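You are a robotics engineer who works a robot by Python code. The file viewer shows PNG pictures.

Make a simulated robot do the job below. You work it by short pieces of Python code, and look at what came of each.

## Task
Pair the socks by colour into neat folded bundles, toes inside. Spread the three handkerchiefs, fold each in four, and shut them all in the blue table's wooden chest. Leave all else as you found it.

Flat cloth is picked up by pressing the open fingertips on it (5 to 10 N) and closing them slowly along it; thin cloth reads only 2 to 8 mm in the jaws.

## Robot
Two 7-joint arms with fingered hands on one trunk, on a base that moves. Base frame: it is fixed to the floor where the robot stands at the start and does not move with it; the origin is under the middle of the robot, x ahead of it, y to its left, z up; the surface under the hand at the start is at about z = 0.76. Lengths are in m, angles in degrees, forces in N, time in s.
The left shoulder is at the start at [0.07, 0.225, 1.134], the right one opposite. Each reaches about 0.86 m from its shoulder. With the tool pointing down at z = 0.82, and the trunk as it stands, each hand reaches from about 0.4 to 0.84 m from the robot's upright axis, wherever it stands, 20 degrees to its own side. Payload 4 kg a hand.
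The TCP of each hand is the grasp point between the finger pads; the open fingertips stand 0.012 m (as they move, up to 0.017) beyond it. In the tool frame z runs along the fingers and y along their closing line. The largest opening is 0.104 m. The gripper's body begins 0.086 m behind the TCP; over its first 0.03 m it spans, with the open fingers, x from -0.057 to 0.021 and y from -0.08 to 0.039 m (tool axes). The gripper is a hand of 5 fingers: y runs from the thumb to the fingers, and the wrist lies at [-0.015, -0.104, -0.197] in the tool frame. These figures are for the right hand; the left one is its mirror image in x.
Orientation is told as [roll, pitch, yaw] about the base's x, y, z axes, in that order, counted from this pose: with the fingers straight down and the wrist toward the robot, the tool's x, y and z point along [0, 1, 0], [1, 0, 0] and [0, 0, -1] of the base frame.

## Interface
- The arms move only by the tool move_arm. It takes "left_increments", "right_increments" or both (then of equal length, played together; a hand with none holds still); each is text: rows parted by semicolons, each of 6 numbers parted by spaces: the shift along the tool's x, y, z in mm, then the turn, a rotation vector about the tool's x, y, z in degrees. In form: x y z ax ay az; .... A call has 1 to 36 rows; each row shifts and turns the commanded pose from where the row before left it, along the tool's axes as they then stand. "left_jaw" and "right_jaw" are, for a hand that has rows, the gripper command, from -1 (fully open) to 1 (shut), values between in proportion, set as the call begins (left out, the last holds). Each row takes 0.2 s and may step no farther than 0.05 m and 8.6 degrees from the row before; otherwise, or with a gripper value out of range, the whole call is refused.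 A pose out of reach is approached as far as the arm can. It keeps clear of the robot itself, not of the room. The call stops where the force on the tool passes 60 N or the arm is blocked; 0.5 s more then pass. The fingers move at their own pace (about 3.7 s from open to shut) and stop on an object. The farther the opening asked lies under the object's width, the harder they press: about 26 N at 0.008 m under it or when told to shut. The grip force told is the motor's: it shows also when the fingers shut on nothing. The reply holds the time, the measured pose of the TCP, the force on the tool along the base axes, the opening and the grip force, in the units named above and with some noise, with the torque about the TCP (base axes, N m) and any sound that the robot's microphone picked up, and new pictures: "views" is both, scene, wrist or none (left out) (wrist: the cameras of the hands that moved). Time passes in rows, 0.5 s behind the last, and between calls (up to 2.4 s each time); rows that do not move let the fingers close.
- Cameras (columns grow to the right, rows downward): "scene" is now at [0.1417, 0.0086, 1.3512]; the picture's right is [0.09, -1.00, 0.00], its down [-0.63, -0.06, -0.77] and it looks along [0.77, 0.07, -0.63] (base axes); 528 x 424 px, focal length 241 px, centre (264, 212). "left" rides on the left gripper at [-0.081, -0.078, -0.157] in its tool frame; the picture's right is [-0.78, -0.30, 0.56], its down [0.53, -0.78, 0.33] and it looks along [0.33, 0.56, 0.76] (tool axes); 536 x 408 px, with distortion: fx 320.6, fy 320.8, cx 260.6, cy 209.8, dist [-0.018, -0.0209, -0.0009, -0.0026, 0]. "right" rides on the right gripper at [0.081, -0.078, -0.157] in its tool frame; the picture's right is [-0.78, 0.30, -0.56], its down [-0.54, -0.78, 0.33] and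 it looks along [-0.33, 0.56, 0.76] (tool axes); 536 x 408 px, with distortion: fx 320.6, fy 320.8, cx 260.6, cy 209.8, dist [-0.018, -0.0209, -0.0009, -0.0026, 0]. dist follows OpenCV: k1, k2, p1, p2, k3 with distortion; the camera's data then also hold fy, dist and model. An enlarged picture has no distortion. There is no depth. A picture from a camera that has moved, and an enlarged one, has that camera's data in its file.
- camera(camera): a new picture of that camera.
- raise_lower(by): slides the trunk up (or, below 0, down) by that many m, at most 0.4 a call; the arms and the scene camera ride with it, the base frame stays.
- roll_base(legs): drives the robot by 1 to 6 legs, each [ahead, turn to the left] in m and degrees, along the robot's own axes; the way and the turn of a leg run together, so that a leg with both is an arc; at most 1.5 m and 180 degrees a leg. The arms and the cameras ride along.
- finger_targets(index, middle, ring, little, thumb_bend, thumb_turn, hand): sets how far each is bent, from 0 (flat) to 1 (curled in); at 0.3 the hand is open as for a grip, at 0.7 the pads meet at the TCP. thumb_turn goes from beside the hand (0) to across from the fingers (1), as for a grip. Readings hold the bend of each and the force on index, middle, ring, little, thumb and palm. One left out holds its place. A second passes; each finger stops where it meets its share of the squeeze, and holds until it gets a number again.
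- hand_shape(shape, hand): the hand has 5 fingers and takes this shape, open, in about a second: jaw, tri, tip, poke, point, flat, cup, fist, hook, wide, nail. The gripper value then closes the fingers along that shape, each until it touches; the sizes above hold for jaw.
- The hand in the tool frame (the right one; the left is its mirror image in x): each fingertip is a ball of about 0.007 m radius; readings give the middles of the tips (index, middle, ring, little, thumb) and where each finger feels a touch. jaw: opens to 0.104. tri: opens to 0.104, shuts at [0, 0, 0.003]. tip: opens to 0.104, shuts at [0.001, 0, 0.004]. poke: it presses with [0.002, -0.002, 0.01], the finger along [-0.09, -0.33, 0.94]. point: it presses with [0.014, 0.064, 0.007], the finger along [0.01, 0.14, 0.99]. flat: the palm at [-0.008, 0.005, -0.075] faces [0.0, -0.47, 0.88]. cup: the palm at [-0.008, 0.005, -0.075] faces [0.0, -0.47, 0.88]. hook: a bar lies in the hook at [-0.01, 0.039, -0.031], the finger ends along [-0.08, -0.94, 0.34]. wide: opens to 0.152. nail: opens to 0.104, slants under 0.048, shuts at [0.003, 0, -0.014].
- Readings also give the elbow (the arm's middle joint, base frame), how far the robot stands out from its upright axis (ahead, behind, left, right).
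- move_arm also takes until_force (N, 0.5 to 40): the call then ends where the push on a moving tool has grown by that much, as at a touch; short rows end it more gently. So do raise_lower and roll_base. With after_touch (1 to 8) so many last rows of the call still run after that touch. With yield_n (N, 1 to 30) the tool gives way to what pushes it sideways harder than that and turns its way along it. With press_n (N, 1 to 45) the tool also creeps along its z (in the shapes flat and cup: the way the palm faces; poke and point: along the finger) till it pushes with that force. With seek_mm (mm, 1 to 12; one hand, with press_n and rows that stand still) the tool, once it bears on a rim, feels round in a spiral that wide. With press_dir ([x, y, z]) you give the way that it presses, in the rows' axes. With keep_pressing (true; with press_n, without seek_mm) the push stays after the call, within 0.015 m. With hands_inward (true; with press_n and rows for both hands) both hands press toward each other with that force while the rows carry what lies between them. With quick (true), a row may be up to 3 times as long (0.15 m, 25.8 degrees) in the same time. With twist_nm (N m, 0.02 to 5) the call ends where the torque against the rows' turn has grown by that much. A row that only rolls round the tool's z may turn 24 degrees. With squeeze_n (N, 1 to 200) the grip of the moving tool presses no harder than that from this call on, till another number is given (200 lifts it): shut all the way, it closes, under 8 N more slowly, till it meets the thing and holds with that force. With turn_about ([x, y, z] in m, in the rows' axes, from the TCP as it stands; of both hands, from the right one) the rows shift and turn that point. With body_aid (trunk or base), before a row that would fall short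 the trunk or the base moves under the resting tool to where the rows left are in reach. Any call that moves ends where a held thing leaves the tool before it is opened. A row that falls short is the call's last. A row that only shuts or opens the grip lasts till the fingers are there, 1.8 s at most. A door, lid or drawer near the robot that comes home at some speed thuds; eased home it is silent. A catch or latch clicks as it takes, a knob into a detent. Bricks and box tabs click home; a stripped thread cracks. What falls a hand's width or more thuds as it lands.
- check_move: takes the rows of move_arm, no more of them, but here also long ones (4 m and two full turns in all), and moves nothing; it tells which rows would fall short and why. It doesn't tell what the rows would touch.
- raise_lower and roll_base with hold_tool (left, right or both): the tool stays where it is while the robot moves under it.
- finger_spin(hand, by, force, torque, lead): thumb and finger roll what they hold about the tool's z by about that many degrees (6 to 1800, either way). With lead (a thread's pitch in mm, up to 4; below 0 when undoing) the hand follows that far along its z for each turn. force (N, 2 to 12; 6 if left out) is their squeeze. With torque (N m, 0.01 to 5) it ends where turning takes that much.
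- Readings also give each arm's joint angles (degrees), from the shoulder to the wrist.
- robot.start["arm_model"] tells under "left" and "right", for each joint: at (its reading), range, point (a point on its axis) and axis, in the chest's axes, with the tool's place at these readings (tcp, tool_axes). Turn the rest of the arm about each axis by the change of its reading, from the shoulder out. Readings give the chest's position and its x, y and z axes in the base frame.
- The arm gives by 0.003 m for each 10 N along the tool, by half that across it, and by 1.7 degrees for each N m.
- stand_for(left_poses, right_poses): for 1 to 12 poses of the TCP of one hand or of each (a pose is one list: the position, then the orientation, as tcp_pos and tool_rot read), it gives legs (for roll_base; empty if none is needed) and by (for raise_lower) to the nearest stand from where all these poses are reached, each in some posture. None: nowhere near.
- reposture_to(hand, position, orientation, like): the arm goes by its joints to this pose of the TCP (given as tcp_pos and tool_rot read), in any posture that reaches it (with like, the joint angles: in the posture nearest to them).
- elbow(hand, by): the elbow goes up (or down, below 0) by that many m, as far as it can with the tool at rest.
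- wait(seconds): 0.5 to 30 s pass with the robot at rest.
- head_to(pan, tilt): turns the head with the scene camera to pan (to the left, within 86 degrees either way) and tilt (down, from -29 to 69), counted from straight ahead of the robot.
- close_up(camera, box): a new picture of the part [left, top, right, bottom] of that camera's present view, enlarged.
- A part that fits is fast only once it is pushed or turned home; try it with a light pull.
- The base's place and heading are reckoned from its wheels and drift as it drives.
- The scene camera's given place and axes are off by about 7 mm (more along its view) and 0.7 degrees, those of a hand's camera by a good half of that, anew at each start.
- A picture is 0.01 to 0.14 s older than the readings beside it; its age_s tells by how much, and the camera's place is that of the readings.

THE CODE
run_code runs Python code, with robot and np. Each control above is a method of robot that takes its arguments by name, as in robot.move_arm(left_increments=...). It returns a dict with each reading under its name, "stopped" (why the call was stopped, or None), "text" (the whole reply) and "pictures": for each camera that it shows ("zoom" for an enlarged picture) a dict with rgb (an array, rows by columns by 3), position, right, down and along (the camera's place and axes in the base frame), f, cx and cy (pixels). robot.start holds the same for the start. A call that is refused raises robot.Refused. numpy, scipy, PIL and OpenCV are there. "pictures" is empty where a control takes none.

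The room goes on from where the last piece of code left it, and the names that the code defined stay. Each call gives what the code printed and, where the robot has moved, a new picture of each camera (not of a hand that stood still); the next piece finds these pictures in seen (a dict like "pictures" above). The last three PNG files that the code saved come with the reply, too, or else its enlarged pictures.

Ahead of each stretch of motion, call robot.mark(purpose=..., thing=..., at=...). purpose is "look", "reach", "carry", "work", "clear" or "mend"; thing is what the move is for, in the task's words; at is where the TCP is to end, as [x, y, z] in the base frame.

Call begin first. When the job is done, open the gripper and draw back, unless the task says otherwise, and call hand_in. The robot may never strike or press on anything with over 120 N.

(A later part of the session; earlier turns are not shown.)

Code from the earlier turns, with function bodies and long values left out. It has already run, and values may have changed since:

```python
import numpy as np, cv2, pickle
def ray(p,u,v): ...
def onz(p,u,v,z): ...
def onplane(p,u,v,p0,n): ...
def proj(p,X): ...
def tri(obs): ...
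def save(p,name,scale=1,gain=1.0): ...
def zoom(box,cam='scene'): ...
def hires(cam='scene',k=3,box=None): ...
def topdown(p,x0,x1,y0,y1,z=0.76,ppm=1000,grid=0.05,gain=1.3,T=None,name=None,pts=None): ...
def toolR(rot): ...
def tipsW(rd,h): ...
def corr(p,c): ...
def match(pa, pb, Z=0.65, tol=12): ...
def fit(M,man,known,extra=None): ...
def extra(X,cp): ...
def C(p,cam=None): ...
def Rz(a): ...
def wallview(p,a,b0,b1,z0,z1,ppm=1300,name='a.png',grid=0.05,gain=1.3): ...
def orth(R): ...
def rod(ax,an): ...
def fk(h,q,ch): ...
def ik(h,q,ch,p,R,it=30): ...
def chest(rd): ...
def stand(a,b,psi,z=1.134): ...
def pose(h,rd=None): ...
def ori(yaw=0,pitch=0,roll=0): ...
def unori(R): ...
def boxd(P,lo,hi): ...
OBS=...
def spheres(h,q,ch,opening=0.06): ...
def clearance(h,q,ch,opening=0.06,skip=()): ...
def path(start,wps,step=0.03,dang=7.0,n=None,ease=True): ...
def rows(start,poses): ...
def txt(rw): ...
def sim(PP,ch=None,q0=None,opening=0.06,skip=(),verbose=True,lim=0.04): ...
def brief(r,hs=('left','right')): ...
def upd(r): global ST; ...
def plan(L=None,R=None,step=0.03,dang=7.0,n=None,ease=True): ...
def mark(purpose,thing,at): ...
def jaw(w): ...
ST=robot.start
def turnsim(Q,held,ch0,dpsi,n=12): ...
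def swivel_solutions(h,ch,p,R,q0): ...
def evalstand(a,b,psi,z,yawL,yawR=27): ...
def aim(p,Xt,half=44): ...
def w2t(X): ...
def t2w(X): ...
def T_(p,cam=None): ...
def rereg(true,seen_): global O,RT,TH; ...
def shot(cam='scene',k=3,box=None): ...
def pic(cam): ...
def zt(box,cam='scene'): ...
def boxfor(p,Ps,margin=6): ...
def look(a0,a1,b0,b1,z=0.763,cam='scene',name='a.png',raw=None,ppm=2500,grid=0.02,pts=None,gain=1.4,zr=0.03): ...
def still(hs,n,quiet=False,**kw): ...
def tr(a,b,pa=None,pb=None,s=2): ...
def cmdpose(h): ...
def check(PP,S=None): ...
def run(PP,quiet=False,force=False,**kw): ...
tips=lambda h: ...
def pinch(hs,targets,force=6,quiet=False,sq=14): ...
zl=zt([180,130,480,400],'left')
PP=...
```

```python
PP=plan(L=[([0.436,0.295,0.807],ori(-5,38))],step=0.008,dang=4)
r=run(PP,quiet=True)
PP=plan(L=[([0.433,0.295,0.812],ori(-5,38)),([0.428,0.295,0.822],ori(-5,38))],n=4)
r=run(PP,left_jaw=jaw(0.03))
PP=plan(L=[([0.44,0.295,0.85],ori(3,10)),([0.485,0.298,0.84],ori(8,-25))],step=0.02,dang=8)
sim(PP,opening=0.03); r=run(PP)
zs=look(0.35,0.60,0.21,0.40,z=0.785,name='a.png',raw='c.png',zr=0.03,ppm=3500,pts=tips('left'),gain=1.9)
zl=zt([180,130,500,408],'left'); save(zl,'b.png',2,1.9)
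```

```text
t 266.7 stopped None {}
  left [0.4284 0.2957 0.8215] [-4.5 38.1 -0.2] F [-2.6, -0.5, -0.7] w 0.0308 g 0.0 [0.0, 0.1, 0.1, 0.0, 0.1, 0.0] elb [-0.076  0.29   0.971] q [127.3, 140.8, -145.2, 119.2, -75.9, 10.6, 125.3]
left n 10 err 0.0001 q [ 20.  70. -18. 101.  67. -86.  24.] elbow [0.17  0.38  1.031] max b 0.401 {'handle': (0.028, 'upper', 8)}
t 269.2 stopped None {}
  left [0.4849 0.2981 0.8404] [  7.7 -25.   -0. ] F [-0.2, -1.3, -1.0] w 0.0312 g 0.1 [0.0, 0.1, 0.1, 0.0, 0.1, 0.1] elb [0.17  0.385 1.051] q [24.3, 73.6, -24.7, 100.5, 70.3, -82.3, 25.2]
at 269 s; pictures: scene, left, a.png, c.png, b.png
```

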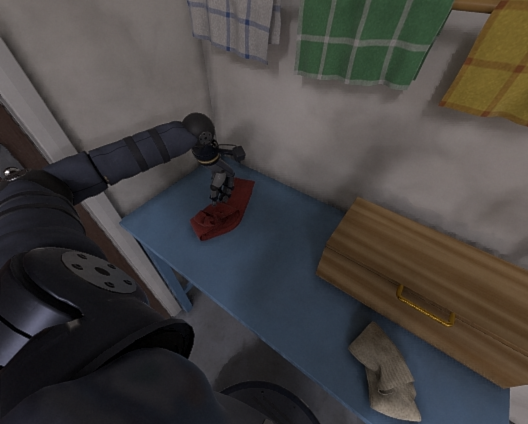

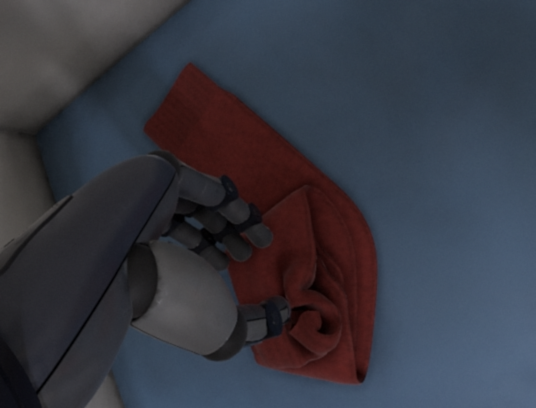

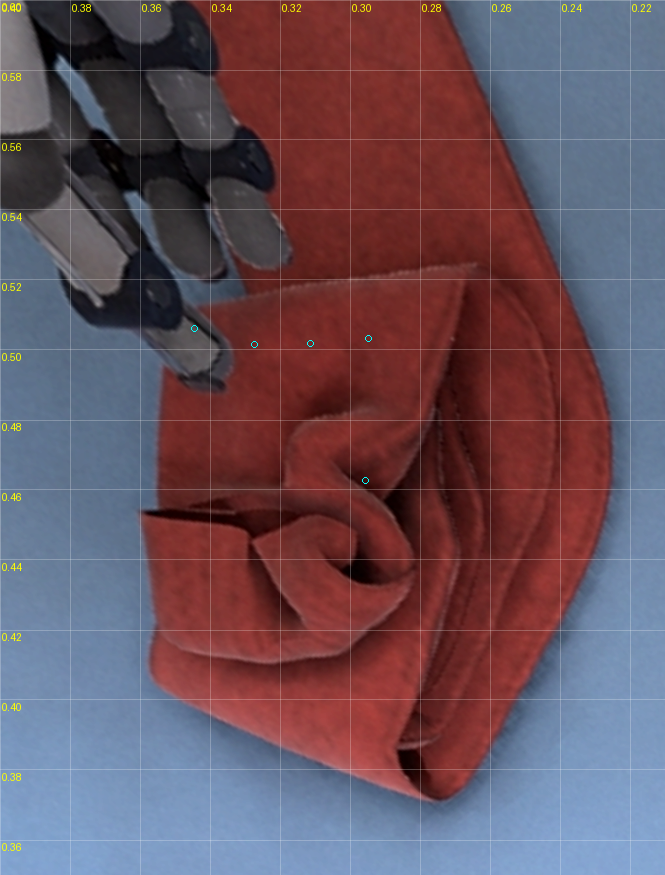

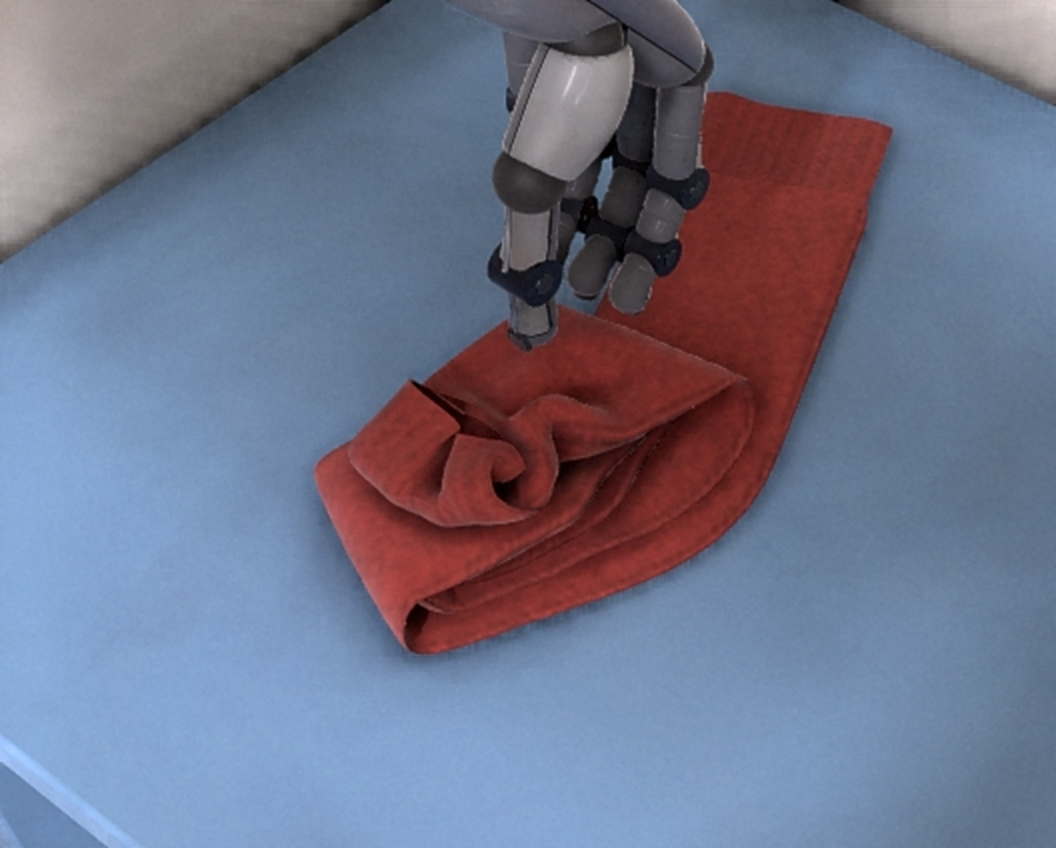

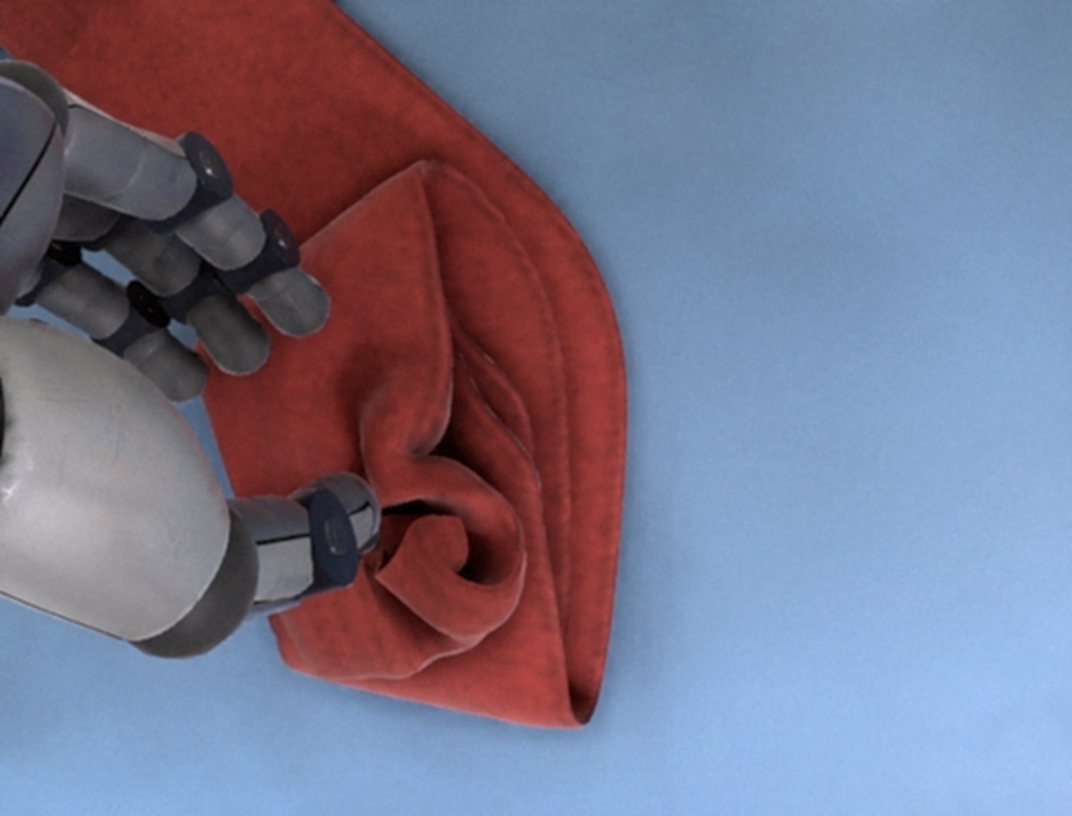

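```python
mark('work','smooth the upper red cuff flat',[0.355,0.295,0.81])
PP=plan(L=[([0.483,0.304,0.812],ori(8,-30)),([0.47,0.303,0.808],ori(8,-30)),([0.41,0.297,0.808],ori(8,-30)),([0.365,0.292,0.803],ori(8,-30)),([0.352,0.291,0.82],ori(8,-28)),([0.40,0.295,0.85],ori(12,-22)),([0.485,0.305,0.845],ori(20,-22))],step=0.014,dang=6)
sim(PP,opening=0.03); r=run(PP)
zs=look(0.35,0.60,0.21,0.40,z=0.785,name='a.png',raw='c.png',zr=0.03,ppm=3500,pts=tips('left'),gain=1.9)
```

```text
left n 24 err 0.0002 q [ 15.  73. -14. 103.  65. -83.  37.] elbow [0.158 0.385 1.043] max b 0.401 {'handle': (0.026, 'upper', 21)}
t 274.5 stopped None {}
  left [0.4853 0.3052 0.8457] [ 20.  -21.9   0. ] F [-0.5, -0.7, 0.3] w 0.0312 g 0.1 [0.0, 0.1, 0.0, 0.0, 0.0, 0.0] elb [0.158 0.387 1.048] q [16.3, 74.0, -15.9, 103.5, 66.1, -82.6, 37.9]
at 275 s; pictures: scene, left, a.png, c.png
```

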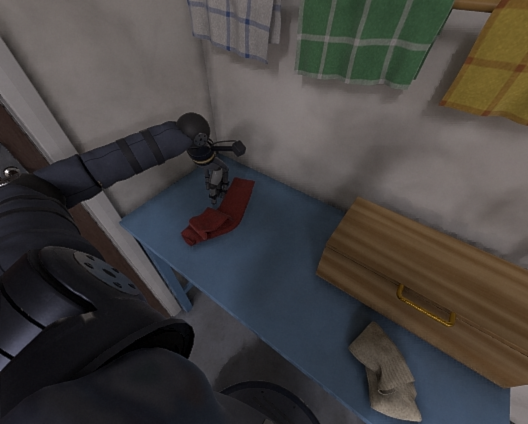

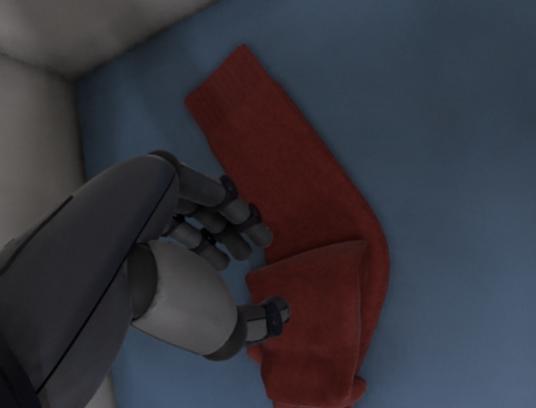

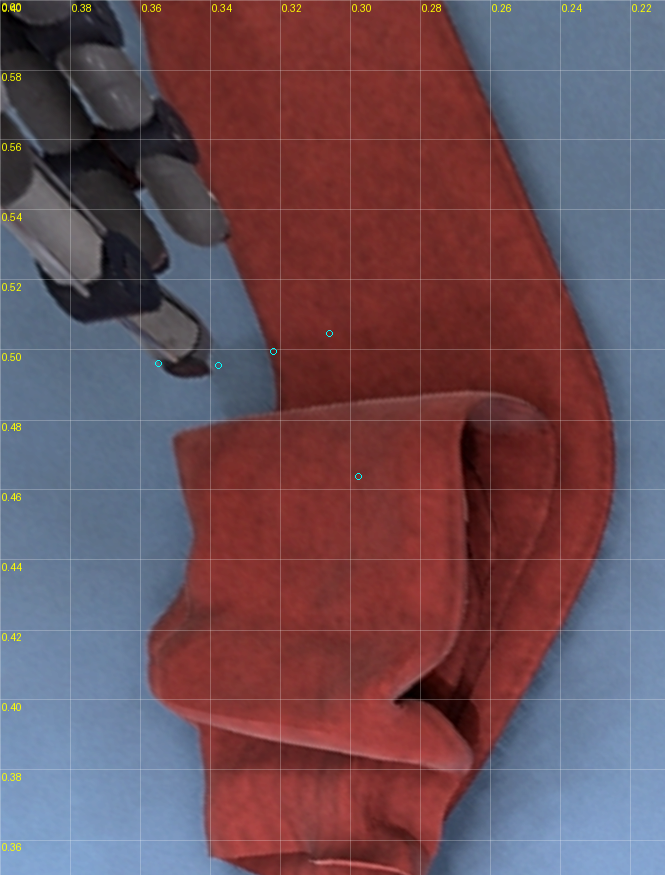

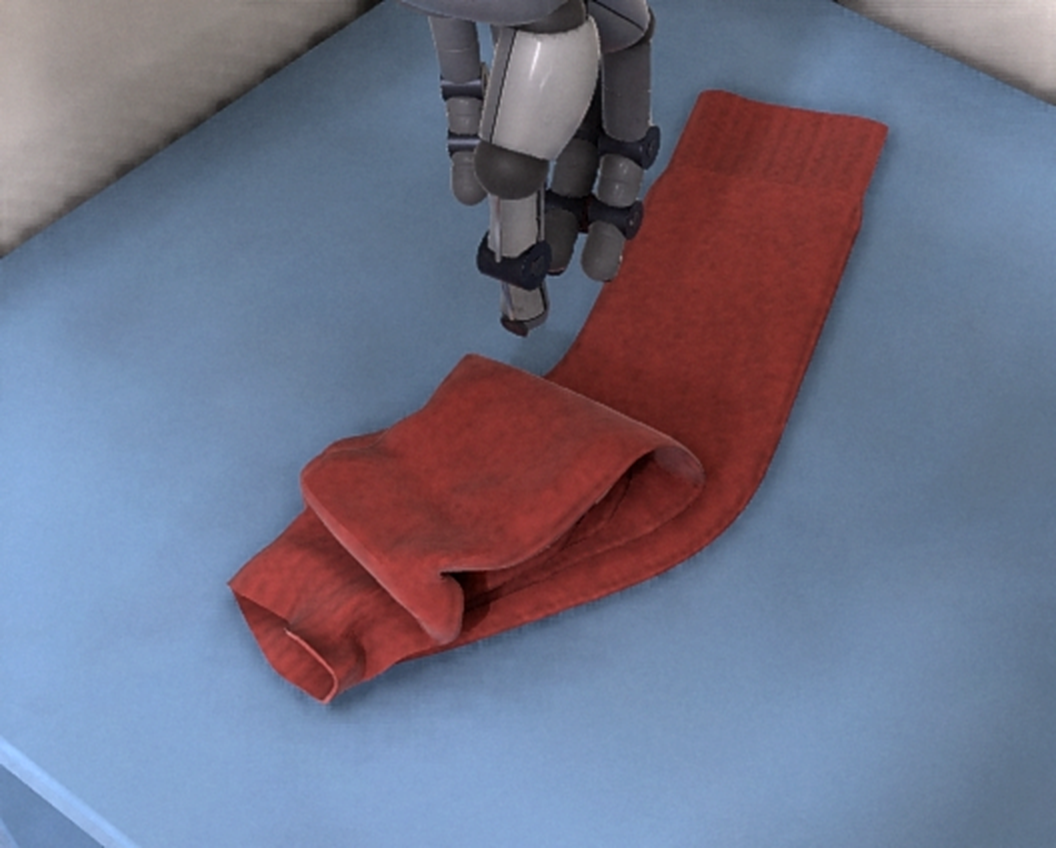

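```python
import inspect
zs=look(0.28,0.72,0.12,0.50,name='a.png',raw='b.png',ppm=2000)
zl=shot('left',2); save(zl,'c.png',1,1.4)
print(pose('left'), ST['left_joints'] if 'left_joints' in ST else ST.keys())
```

```text
(array([0.4853, 0.3052, 0.8457]), array([[-0.3422,  0.8718, -0.3505],
       [ 0.9396,  0.3175, -0.1276],
       [ 0.    , -0.373 , -0.9278]])) dict_keys(['stopped', 'text', 'clock', 'left_tcp_pos', 'left_tool_rot', 'left_ft_force', 'left_ft_torque', 'left_width', 'left_finger_force', 'left_shape', 'left_bend', 'left_finger forces', 'left_fingertips', 'left_joint angles', 'left_elbow', 'right_tcp_pos', 'right_tool_rot', 'right_ft_force', 'right_ft_torque', 'right_width', 'right_finger_force', 'right_shape', 'right_bend', 'right_finger forces', 'right_fingertips', 'right_joint angles', 'right_elbow', "left joints allow a turn about the tool's z of", 'trunk travel left (down, up)', 'robot x, y, heading', 'stands out', 'chest position', 'chest axes', 'head pan, tilt', 'pictures'])
at 275 s; pictures: a.png, b.png, c.png
```

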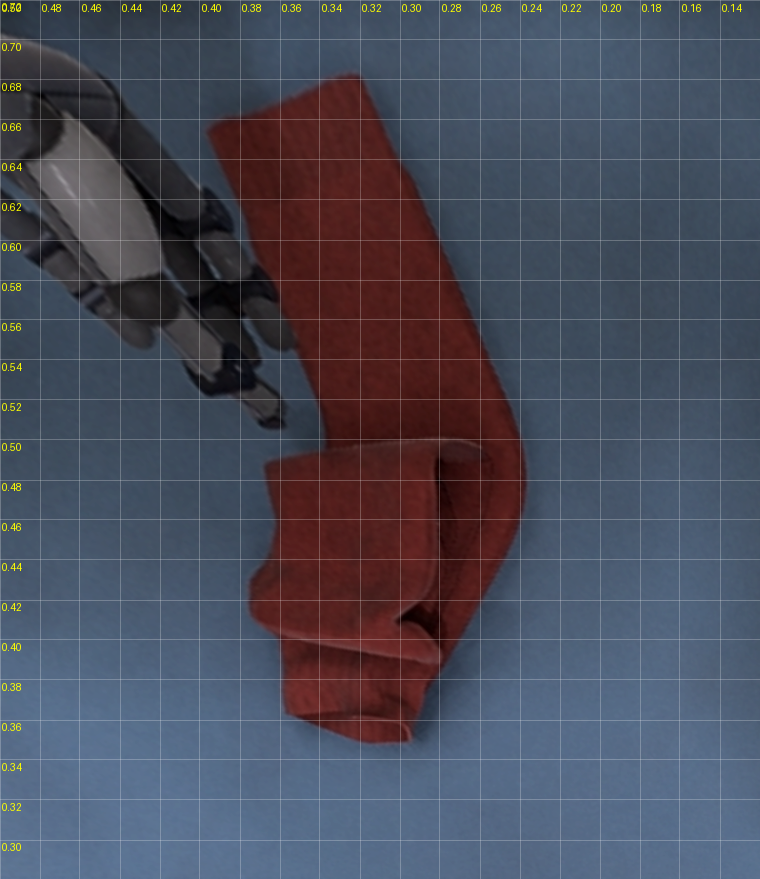

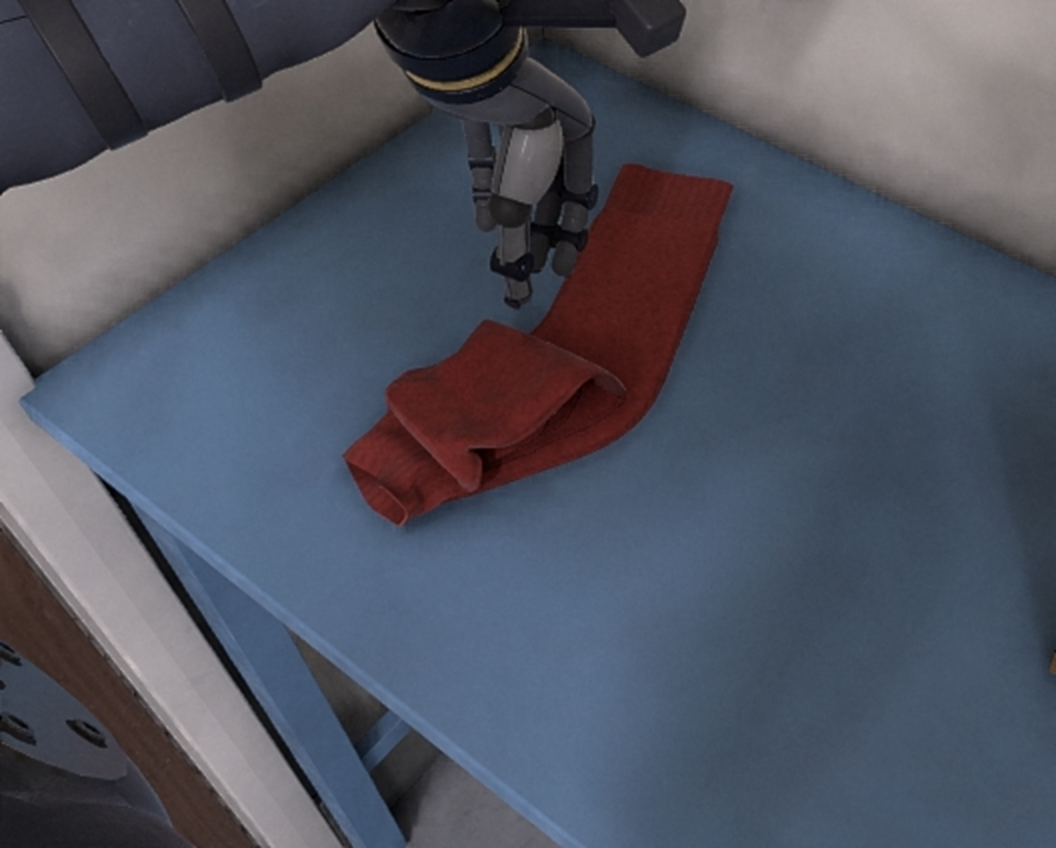

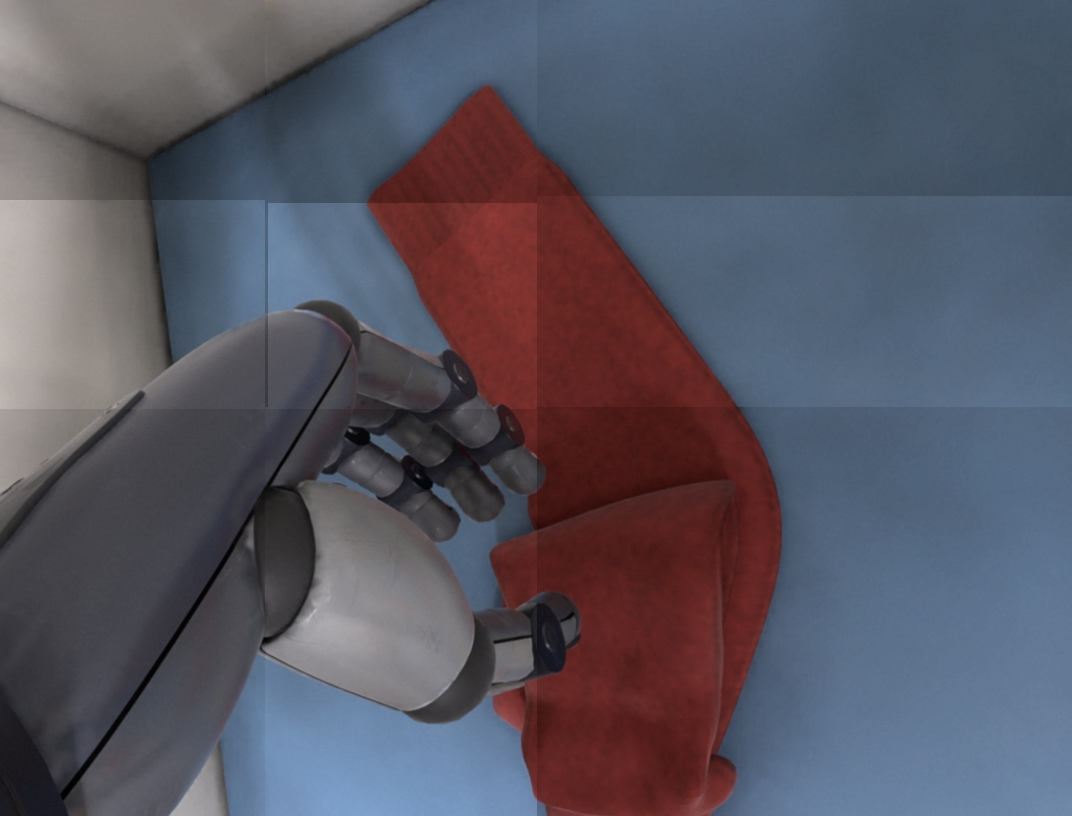

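```python
zs=look(0.33,0.52,0.22,0.38,name=None,raw='b.png',gain=2.0,zr=0.035)
p=pic('left'); zl=zt([200,200,420,408],'left'); save(zl,'c.png',2,1.8)
```

```text
at 275 s; pictures: b.png, c.png
```

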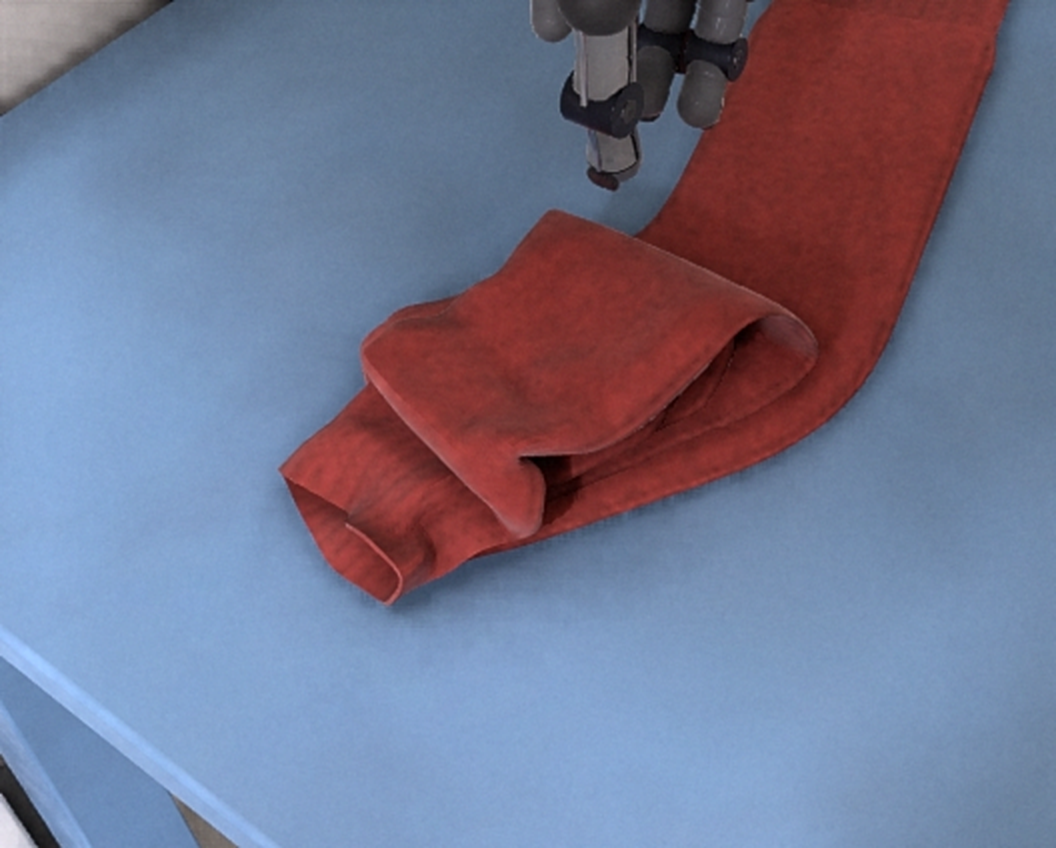

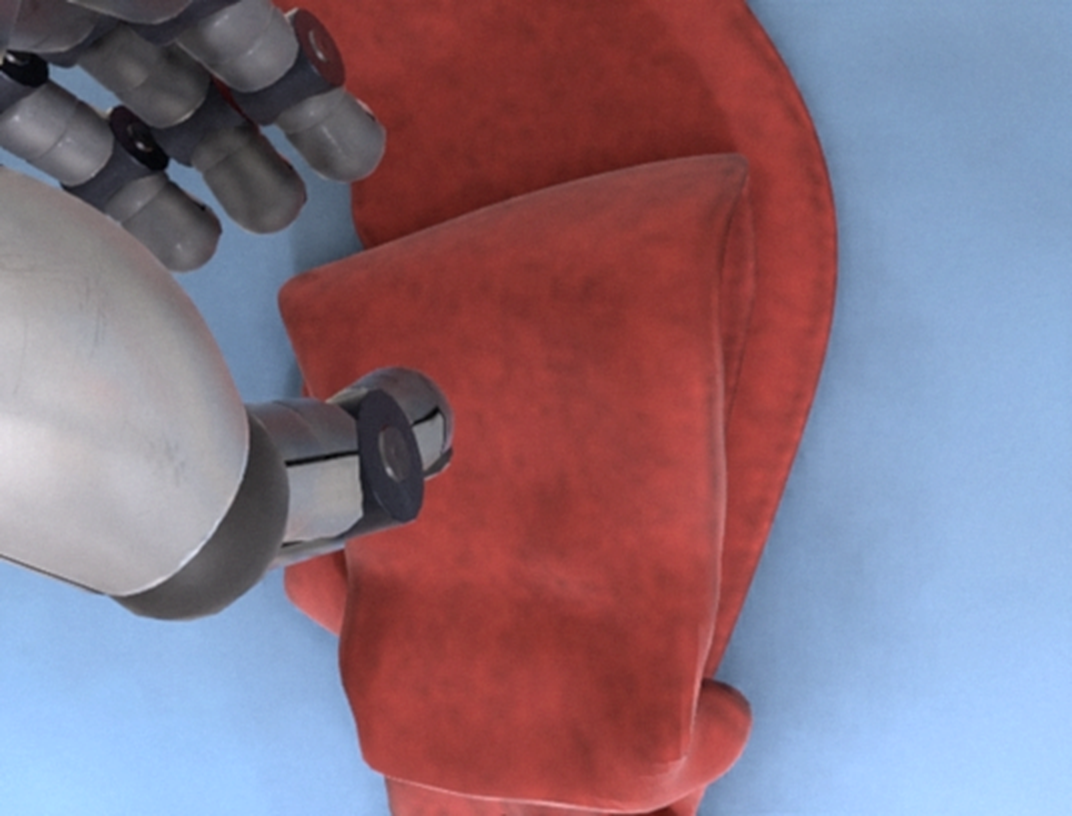

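```python
for px,z in [((388,600),0.764),((335,572),0.764),((280,470),0.768),((280,470),0.775),((348,522),0.777),((400,580),0.772),((525,535),0.772),((362,355),0.787),((440,450),0.783)]:
    print(px,z,onz(zs,px[0]/2,px[1]/2,z).round(4))
print(tr((553,210),(280,295)), tr((815,350),(745,158)), tr((362,355),(368,765)))
Rp=ori(-10,4)
W=[((0.40,0.313,0.845),ori(0,-6)),((0.360,0.314,0.815),Rp),((0.360,0.314,0.783),Rp)]
PP=plan(L=W); 
o=sim(PP,opening=0.03)
W2=[((0.372,0.314,0.85),ori(-10,0)),((0.44,0.31,0.92),ori(-5,-8)),((0.52,0.315,0.925),ori(0,-12)),((0.585,0.328,0.88),ori(5,-15)),((0.595,0.33,0.85),ori(5,-15))]
P2=path(PP['left'][-1],W2)
W3=[((0.54,0.31,0.875),ori(-3,-8)),((0.47,0.308,0.86),ori(-12,0)),((0.415,0.315,0.82),ori(-18,3)),((0.403,0.317,0.80),ori(-18,3))]
P3=path(P2[-1],W3)
o=sim({'left':PP['left']+P2+P3},opening=0.02)
print(len(PP['left']),len(P2),len(P3))
```

```text
(388, 600) 0.764 [0.3502 0.2955 0.764 ]
(335, 572) 0.764 [0.3479 0.315  0.764 ]
(280, 470) 0.768 [0.3618 0.353  0.768 ]
(280, 470) 0.775 [0.3593 0.3475 0.775 ]
(348, 522) 0.777 [0.3575 0.3159 0.777 ]
(400, 580) 0.772 [0.3542 0.2924 0.772 ]
(525, 535) 0.772 [0.3862 0.2751 0.772 ]
(362, 355) 0.787 [0.3982 0.3516 0.787 ]
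(440, 450) 0.783 [0.3887 0.3095 0.783 ]
[0.4765 0.3507 0.7838] [0. 0.]
[0.4882 0.2526 0.7729] [0.0002 0.0002]
[0.3907 0.3385 0.8041] [0.0006 0.0006]
[0.4765 0.3507 0.7838] [0.4882 0.2526 0.7729] [0.3907 0.3385 0.8041]
left n 8 err 0.0002 q [ 50. 111. -98. 121.  35.  -5.  46.] elbow [0.034 0.388 1.196] max b 0.395 {'handle': (0.025, 'upper', 0), 'table': (0.039, 'thumb', 7)}
left n 30 err 0.0002 q [ 19. 109. -65. 115. -34.   5. 118.] elbow [0.09  0.39  1.221] max b 0.395 {'handle': (0.025, 'upper', 0), 'table': (0.039, 'thumb', 7)}
8 13 9
at 275 s; pictures: none, as the robot has not moved
```

```python
print(robot.start['arm_model']['left']['range']); print(robot.start['arm_model']['right']['range'])
print(type(o['left']), len(o['left']))
try:
    print(np.round(np.array(o['left'])))
except Exception as e: print(o['left'])
print(OBS)
```

```text
[[-66.0, 170.0], [-23.0, 147.0], [-147.0, 147.0], [2.0, 144.0], [-164.0, 164.0], [-115.0, 115.0], [-172.0, 172.0]]
[[-66.0, 170.0], [-23.0, 147.0], [-147.0, 147.0], [2.0, 144.0], [-164.0, 164.0], [-115.0, 115.0], [-172.0, 172.0]]
<class 'numpy.ndarray'> 7
[ 0.  2. -1.  2. -1.  0.  2.]
{'wall': ([0.737, -3, 0], [1, 3, 3]), 'lwall': ([-2, 0.553, 0], [1, 1, 3]), 'frame': ([0.21, 0.505, 0], [0.31, 1, 3]), 'handle': ([0.05, 0.468, 1.02], [0.18, 0.6, 1.05]), 'table': ([0.278, -0.455, 0.72], [0.74, 0.556, 0.76]), 'chest': ([0.483, -0.446, 0.76], [0.665, -0.03, 0.905]), 'chandle': ([0.45, -0.295, 0.89], [0.49, -0.18, 0.905]), 'rail': ([0.625, -0.39, 1.27], [0.74, 0.51, 1.31]), 'hank': ([0.62, -0.34, 1.163], [0.68, 0.46, 1.3]), 'door': ([-0.8, 0.53, 0], [0.21, 1, 3])}
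at 275 s; pictures: none, as the robot has not moved
```

```python
def course(h,P,every=1,ch=None,q0=None):
    out=[]
    for i in list(range(every-1,len(P),every)):
        q=sim({h:P[:i+1]},ch=ch,q0=q0,verbose=False)[h]; out.append(np.degrees(q)); print(i,P[i][0].round(3),np.degrees(q).round())
    return out
_=course('left',PP['left']+P2+P3)
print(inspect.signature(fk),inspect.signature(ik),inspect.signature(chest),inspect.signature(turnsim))
```

```text
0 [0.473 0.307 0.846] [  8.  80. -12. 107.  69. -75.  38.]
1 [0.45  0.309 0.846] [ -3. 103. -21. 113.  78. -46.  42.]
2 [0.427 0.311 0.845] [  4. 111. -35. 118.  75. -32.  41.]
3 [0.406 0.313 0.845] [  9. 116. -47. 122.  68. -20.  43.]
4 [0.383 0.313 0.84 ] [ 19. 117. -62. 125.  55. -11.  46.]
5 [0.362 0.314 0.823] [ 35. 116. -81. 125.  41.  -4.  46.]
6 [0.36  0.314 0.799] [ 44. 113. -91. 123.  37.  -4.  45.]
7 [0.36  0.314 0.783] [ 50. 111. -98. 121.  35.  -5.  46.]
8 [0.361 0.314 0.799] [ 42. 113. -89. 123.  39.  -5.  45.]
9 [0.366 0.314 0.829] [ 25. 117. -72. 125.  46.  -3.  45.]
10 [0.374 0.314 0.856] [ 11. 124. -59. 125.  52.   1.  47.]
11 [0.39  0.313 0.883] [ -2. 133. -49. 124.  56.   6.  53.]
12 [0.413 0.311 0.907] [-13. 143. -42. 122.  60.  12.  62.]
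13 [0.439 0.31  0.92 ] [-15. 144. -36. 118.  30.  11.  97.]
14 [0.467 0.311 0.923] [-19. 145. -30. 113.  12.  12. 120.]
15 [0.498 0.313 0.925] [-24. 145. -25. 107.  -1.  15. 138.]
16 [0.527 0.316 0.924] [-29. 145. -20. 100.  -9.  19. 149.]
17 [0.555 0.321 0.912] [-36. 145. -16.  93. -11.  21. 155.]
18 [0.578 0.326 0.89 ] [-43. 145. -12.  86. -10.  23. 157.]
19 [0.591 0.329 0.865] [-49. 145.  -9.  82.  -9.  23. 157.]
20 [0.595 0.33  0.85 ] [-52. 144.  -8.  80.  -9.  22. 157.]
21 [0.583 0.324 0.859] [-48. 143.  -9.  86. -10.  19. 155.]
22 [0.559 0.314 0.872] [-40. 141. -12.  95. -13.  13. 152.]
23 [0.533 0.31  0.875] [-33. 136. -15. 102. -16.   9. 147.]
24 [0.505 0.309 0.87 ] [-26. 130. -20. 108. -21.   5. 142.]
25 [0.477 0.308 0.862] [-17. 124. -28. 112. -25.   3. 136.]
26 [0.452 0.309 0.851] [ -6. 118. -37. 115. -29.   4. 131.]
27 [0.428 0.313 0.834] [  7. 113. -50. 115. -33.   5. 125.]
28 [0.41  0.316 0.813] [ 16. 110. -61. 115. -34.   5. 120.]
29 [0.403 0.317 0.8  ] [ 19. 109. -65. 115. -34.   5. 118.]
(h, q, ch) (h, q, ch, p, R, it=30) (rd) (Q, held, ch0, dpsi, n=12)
at 275 s; pictures: none, as the robot has not moved
```

```python
print(ST['trunk travel left (down, up)'])
mark('mend','red socks: upper cuff',[0.360,0.314,0.776])
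W=[((0.40,0.313,0.84),ori(0,-8)),((0.360,0.314,0.815),Rp),((0.359,0.314,0.792),Rp)]
r=run(plan(L=W),left_jaw=jaw(0.024))
zs=look(0.31,0.52,0.22,0.38,name=None,raw='b.png',gain=2.0,zr=0.045)
zl=zt([180,160,420,380],'left'); save(zl,'c.png',2,1.8)
print(np.round(tips('left'),4))
```

```text
[-0.63, 0.31]
t 276.6 stopped None {}
  left [0.3589 0.3132 0.7923] [-10.    4.   -0.2] F [0.5, -0.1, 0.6] w 0.0247 g 0.0 [0.1, 0.0, 0.0, 0.0, 0.0, 0.1] elb [0.034 0.385 1.206] q [47.3, 112.1, -94.3, 122.2, 36.6, -4.8, 44.9]
[[0.3765 0.3034 0.7899]
 [0.3795 0.3208 0.7897]
 [0.3818 0.3362 0.7929]
 [0.3869 0.352  0.8052]
 [0.3395 0.3161 0.788 ]]
at 277 s; pictures: scene, left, b.png, c.png
```

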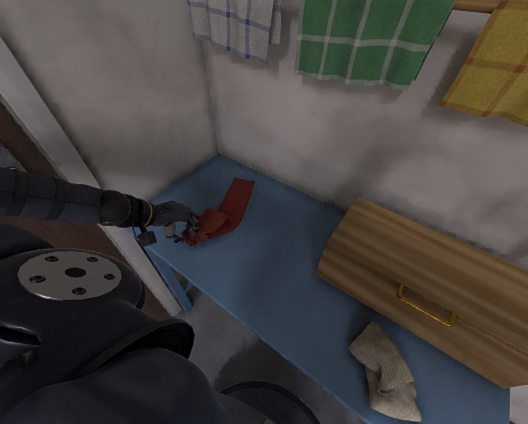

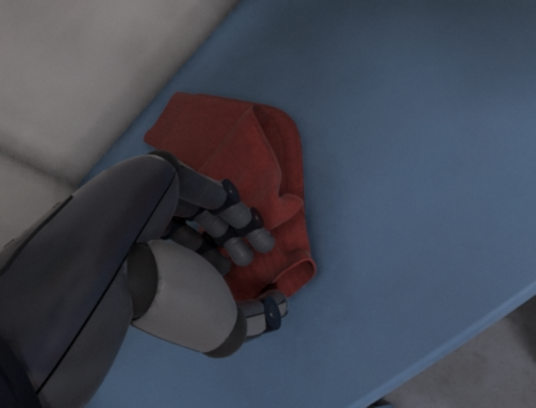

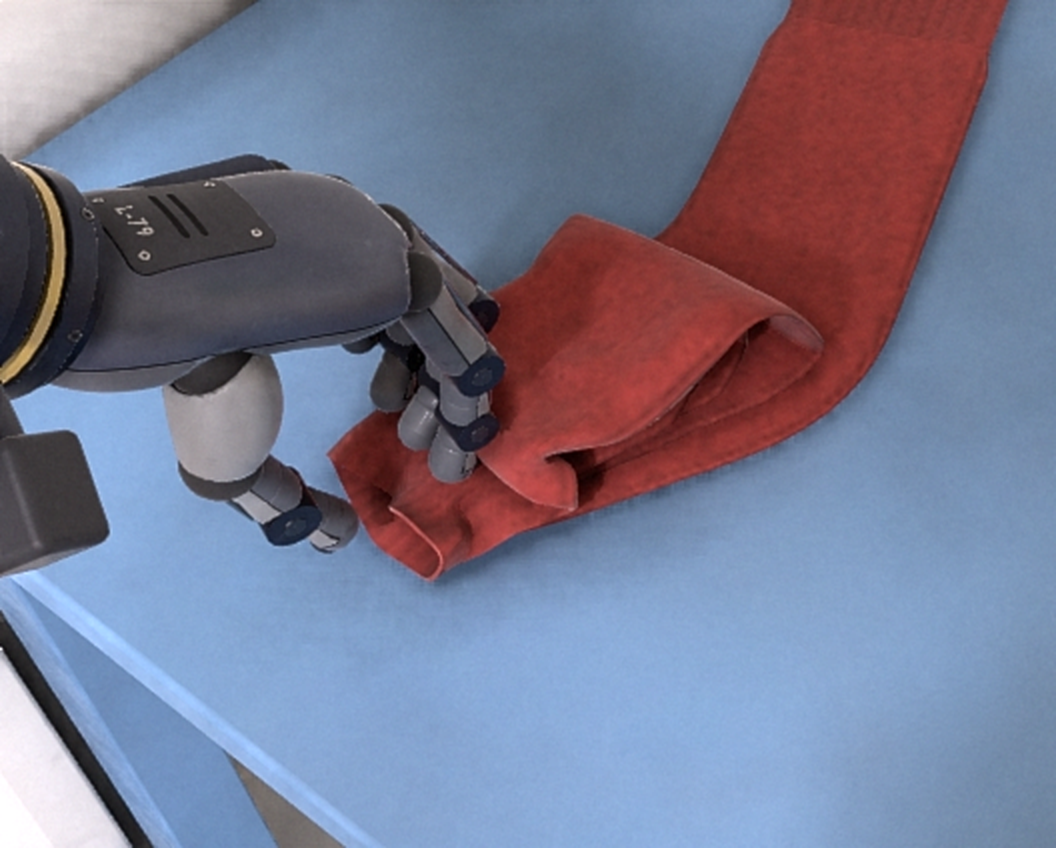

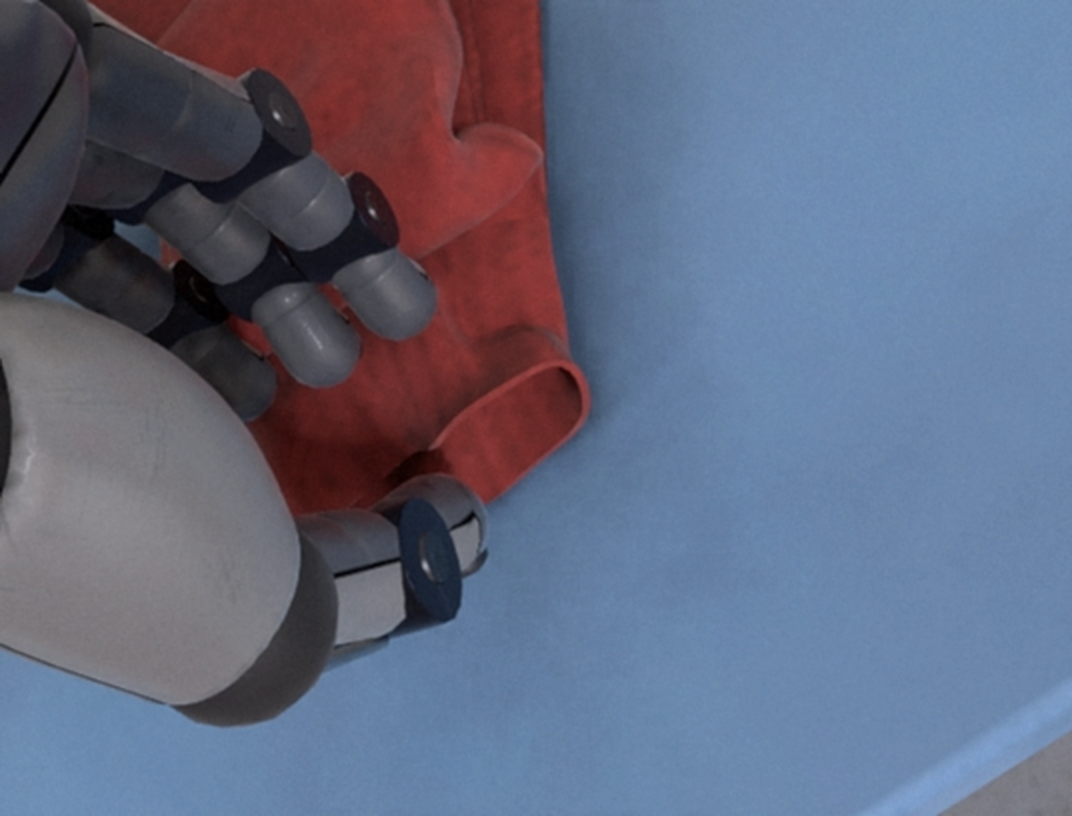

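```python
r=pinch('left',((0.359,0.314,0.779),Rp),force=6,sq=14)
mark('mend','red socks: upper cuff',[0.44,0.31,0.90])
r=run(plan(L=[((0.37,0.314,0.845),ori(-10,0)),((0.425,0.31,0.895),ori(-6,-8))]))
zs=look(0.31,0.56,0.22,0.38,name=None,raw='b.png',gain=2.0,zr=0.15)
zl=zt([160,130,420,380],'left'); save(zl,'c.png',2,1.8)
```

```text
t 281.0 stopped None {}
  left [0.36   0.313  0.7733] [-10.    3.9  -0.1] F [-1.4, 0.4, 4.8] w 0.0 g 14.3 [0.1, 0.0, 0.0, 0.0, 0.0, 0.1] elb [0.033 0.389 1.185] q [55.0, 109.7, -102.4, 120.2, 33.2, -5.8, 45.8]
left [[-0.0079, 0.0025, 0.0044], [0.0121, -0.0014, 0.0043], [0.0278, 0.0009, 0.0008], [0.0432, 0.0022, -0.0115], [0.0004, -0.0021, 0.002]]
t 282.9 stopped None {}
  left [0.4244 0.3095 0.8953] [-5.7 -7.9  0.2] F [-1.5, 0.3, -0.8] w 0.0 g 2.6 [0.0, 0.0, 0.0, 0.1, 0.0, 0.0] elb [0.21  0.274 1.377] q [-18.8, 144.0, -37.9, 120.0, 62.1, 11.2, 63.4]
at 284 s; pictures: scene, left, b.png, c.png
```

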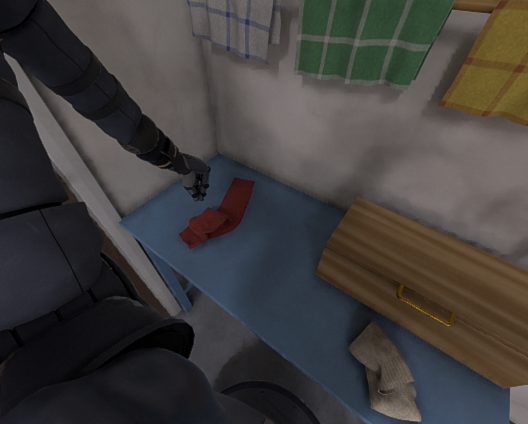

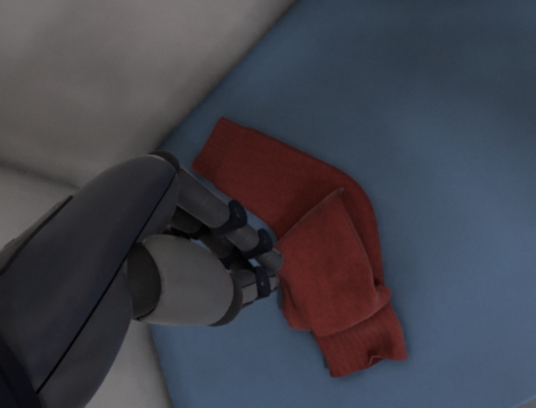

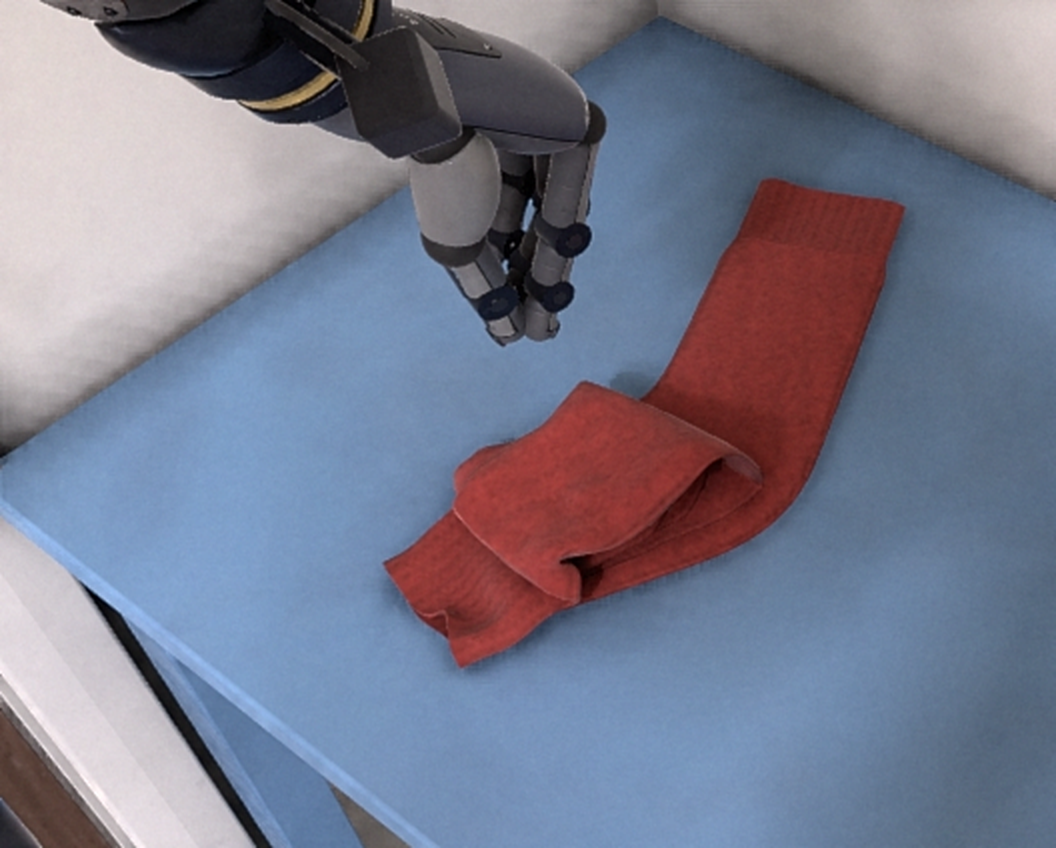

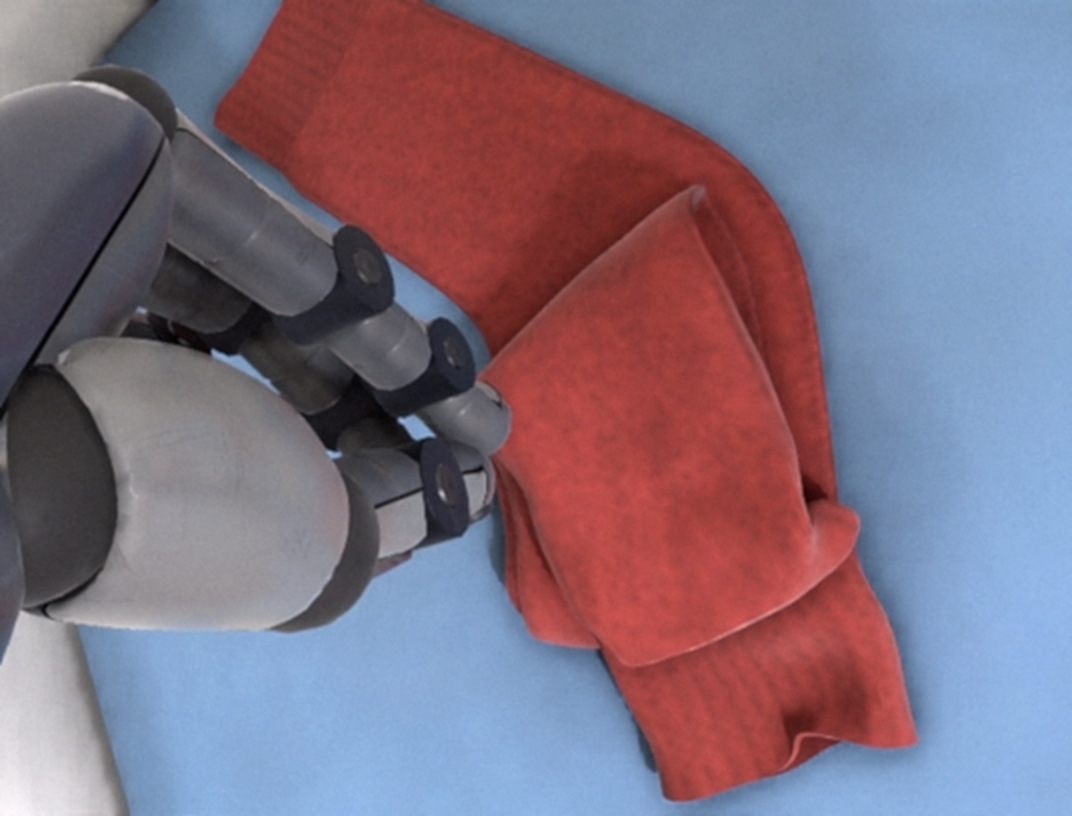

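```python
A=tr((385,565),(668,797)); B=tr((462,665),(915,742)); C=tr((455,510),(628,662)); D=tr((578,597),(858,525)); E=tr((445,612),(800,735))
topdown(zl,0.30,0.54,0.22,0.40,z=0.766,name='a.png',ppm=3500,grid=0.02,gain=1.8)
```

```text
[0.3566 0.3579 0.765 ] [0.0002 0.0002]
[0.341  0.2934 0.7632] [0.0009 0.0009]
[0.3884 0.342  0.783 ] [0.0001 0.0001]
[0.3889 0.2719 0.7748] [0.0015 0.0015]
[0.3542 0.3166 0.7669] [0.0005 0.0005]
at 284 s; pictures: a.png
```

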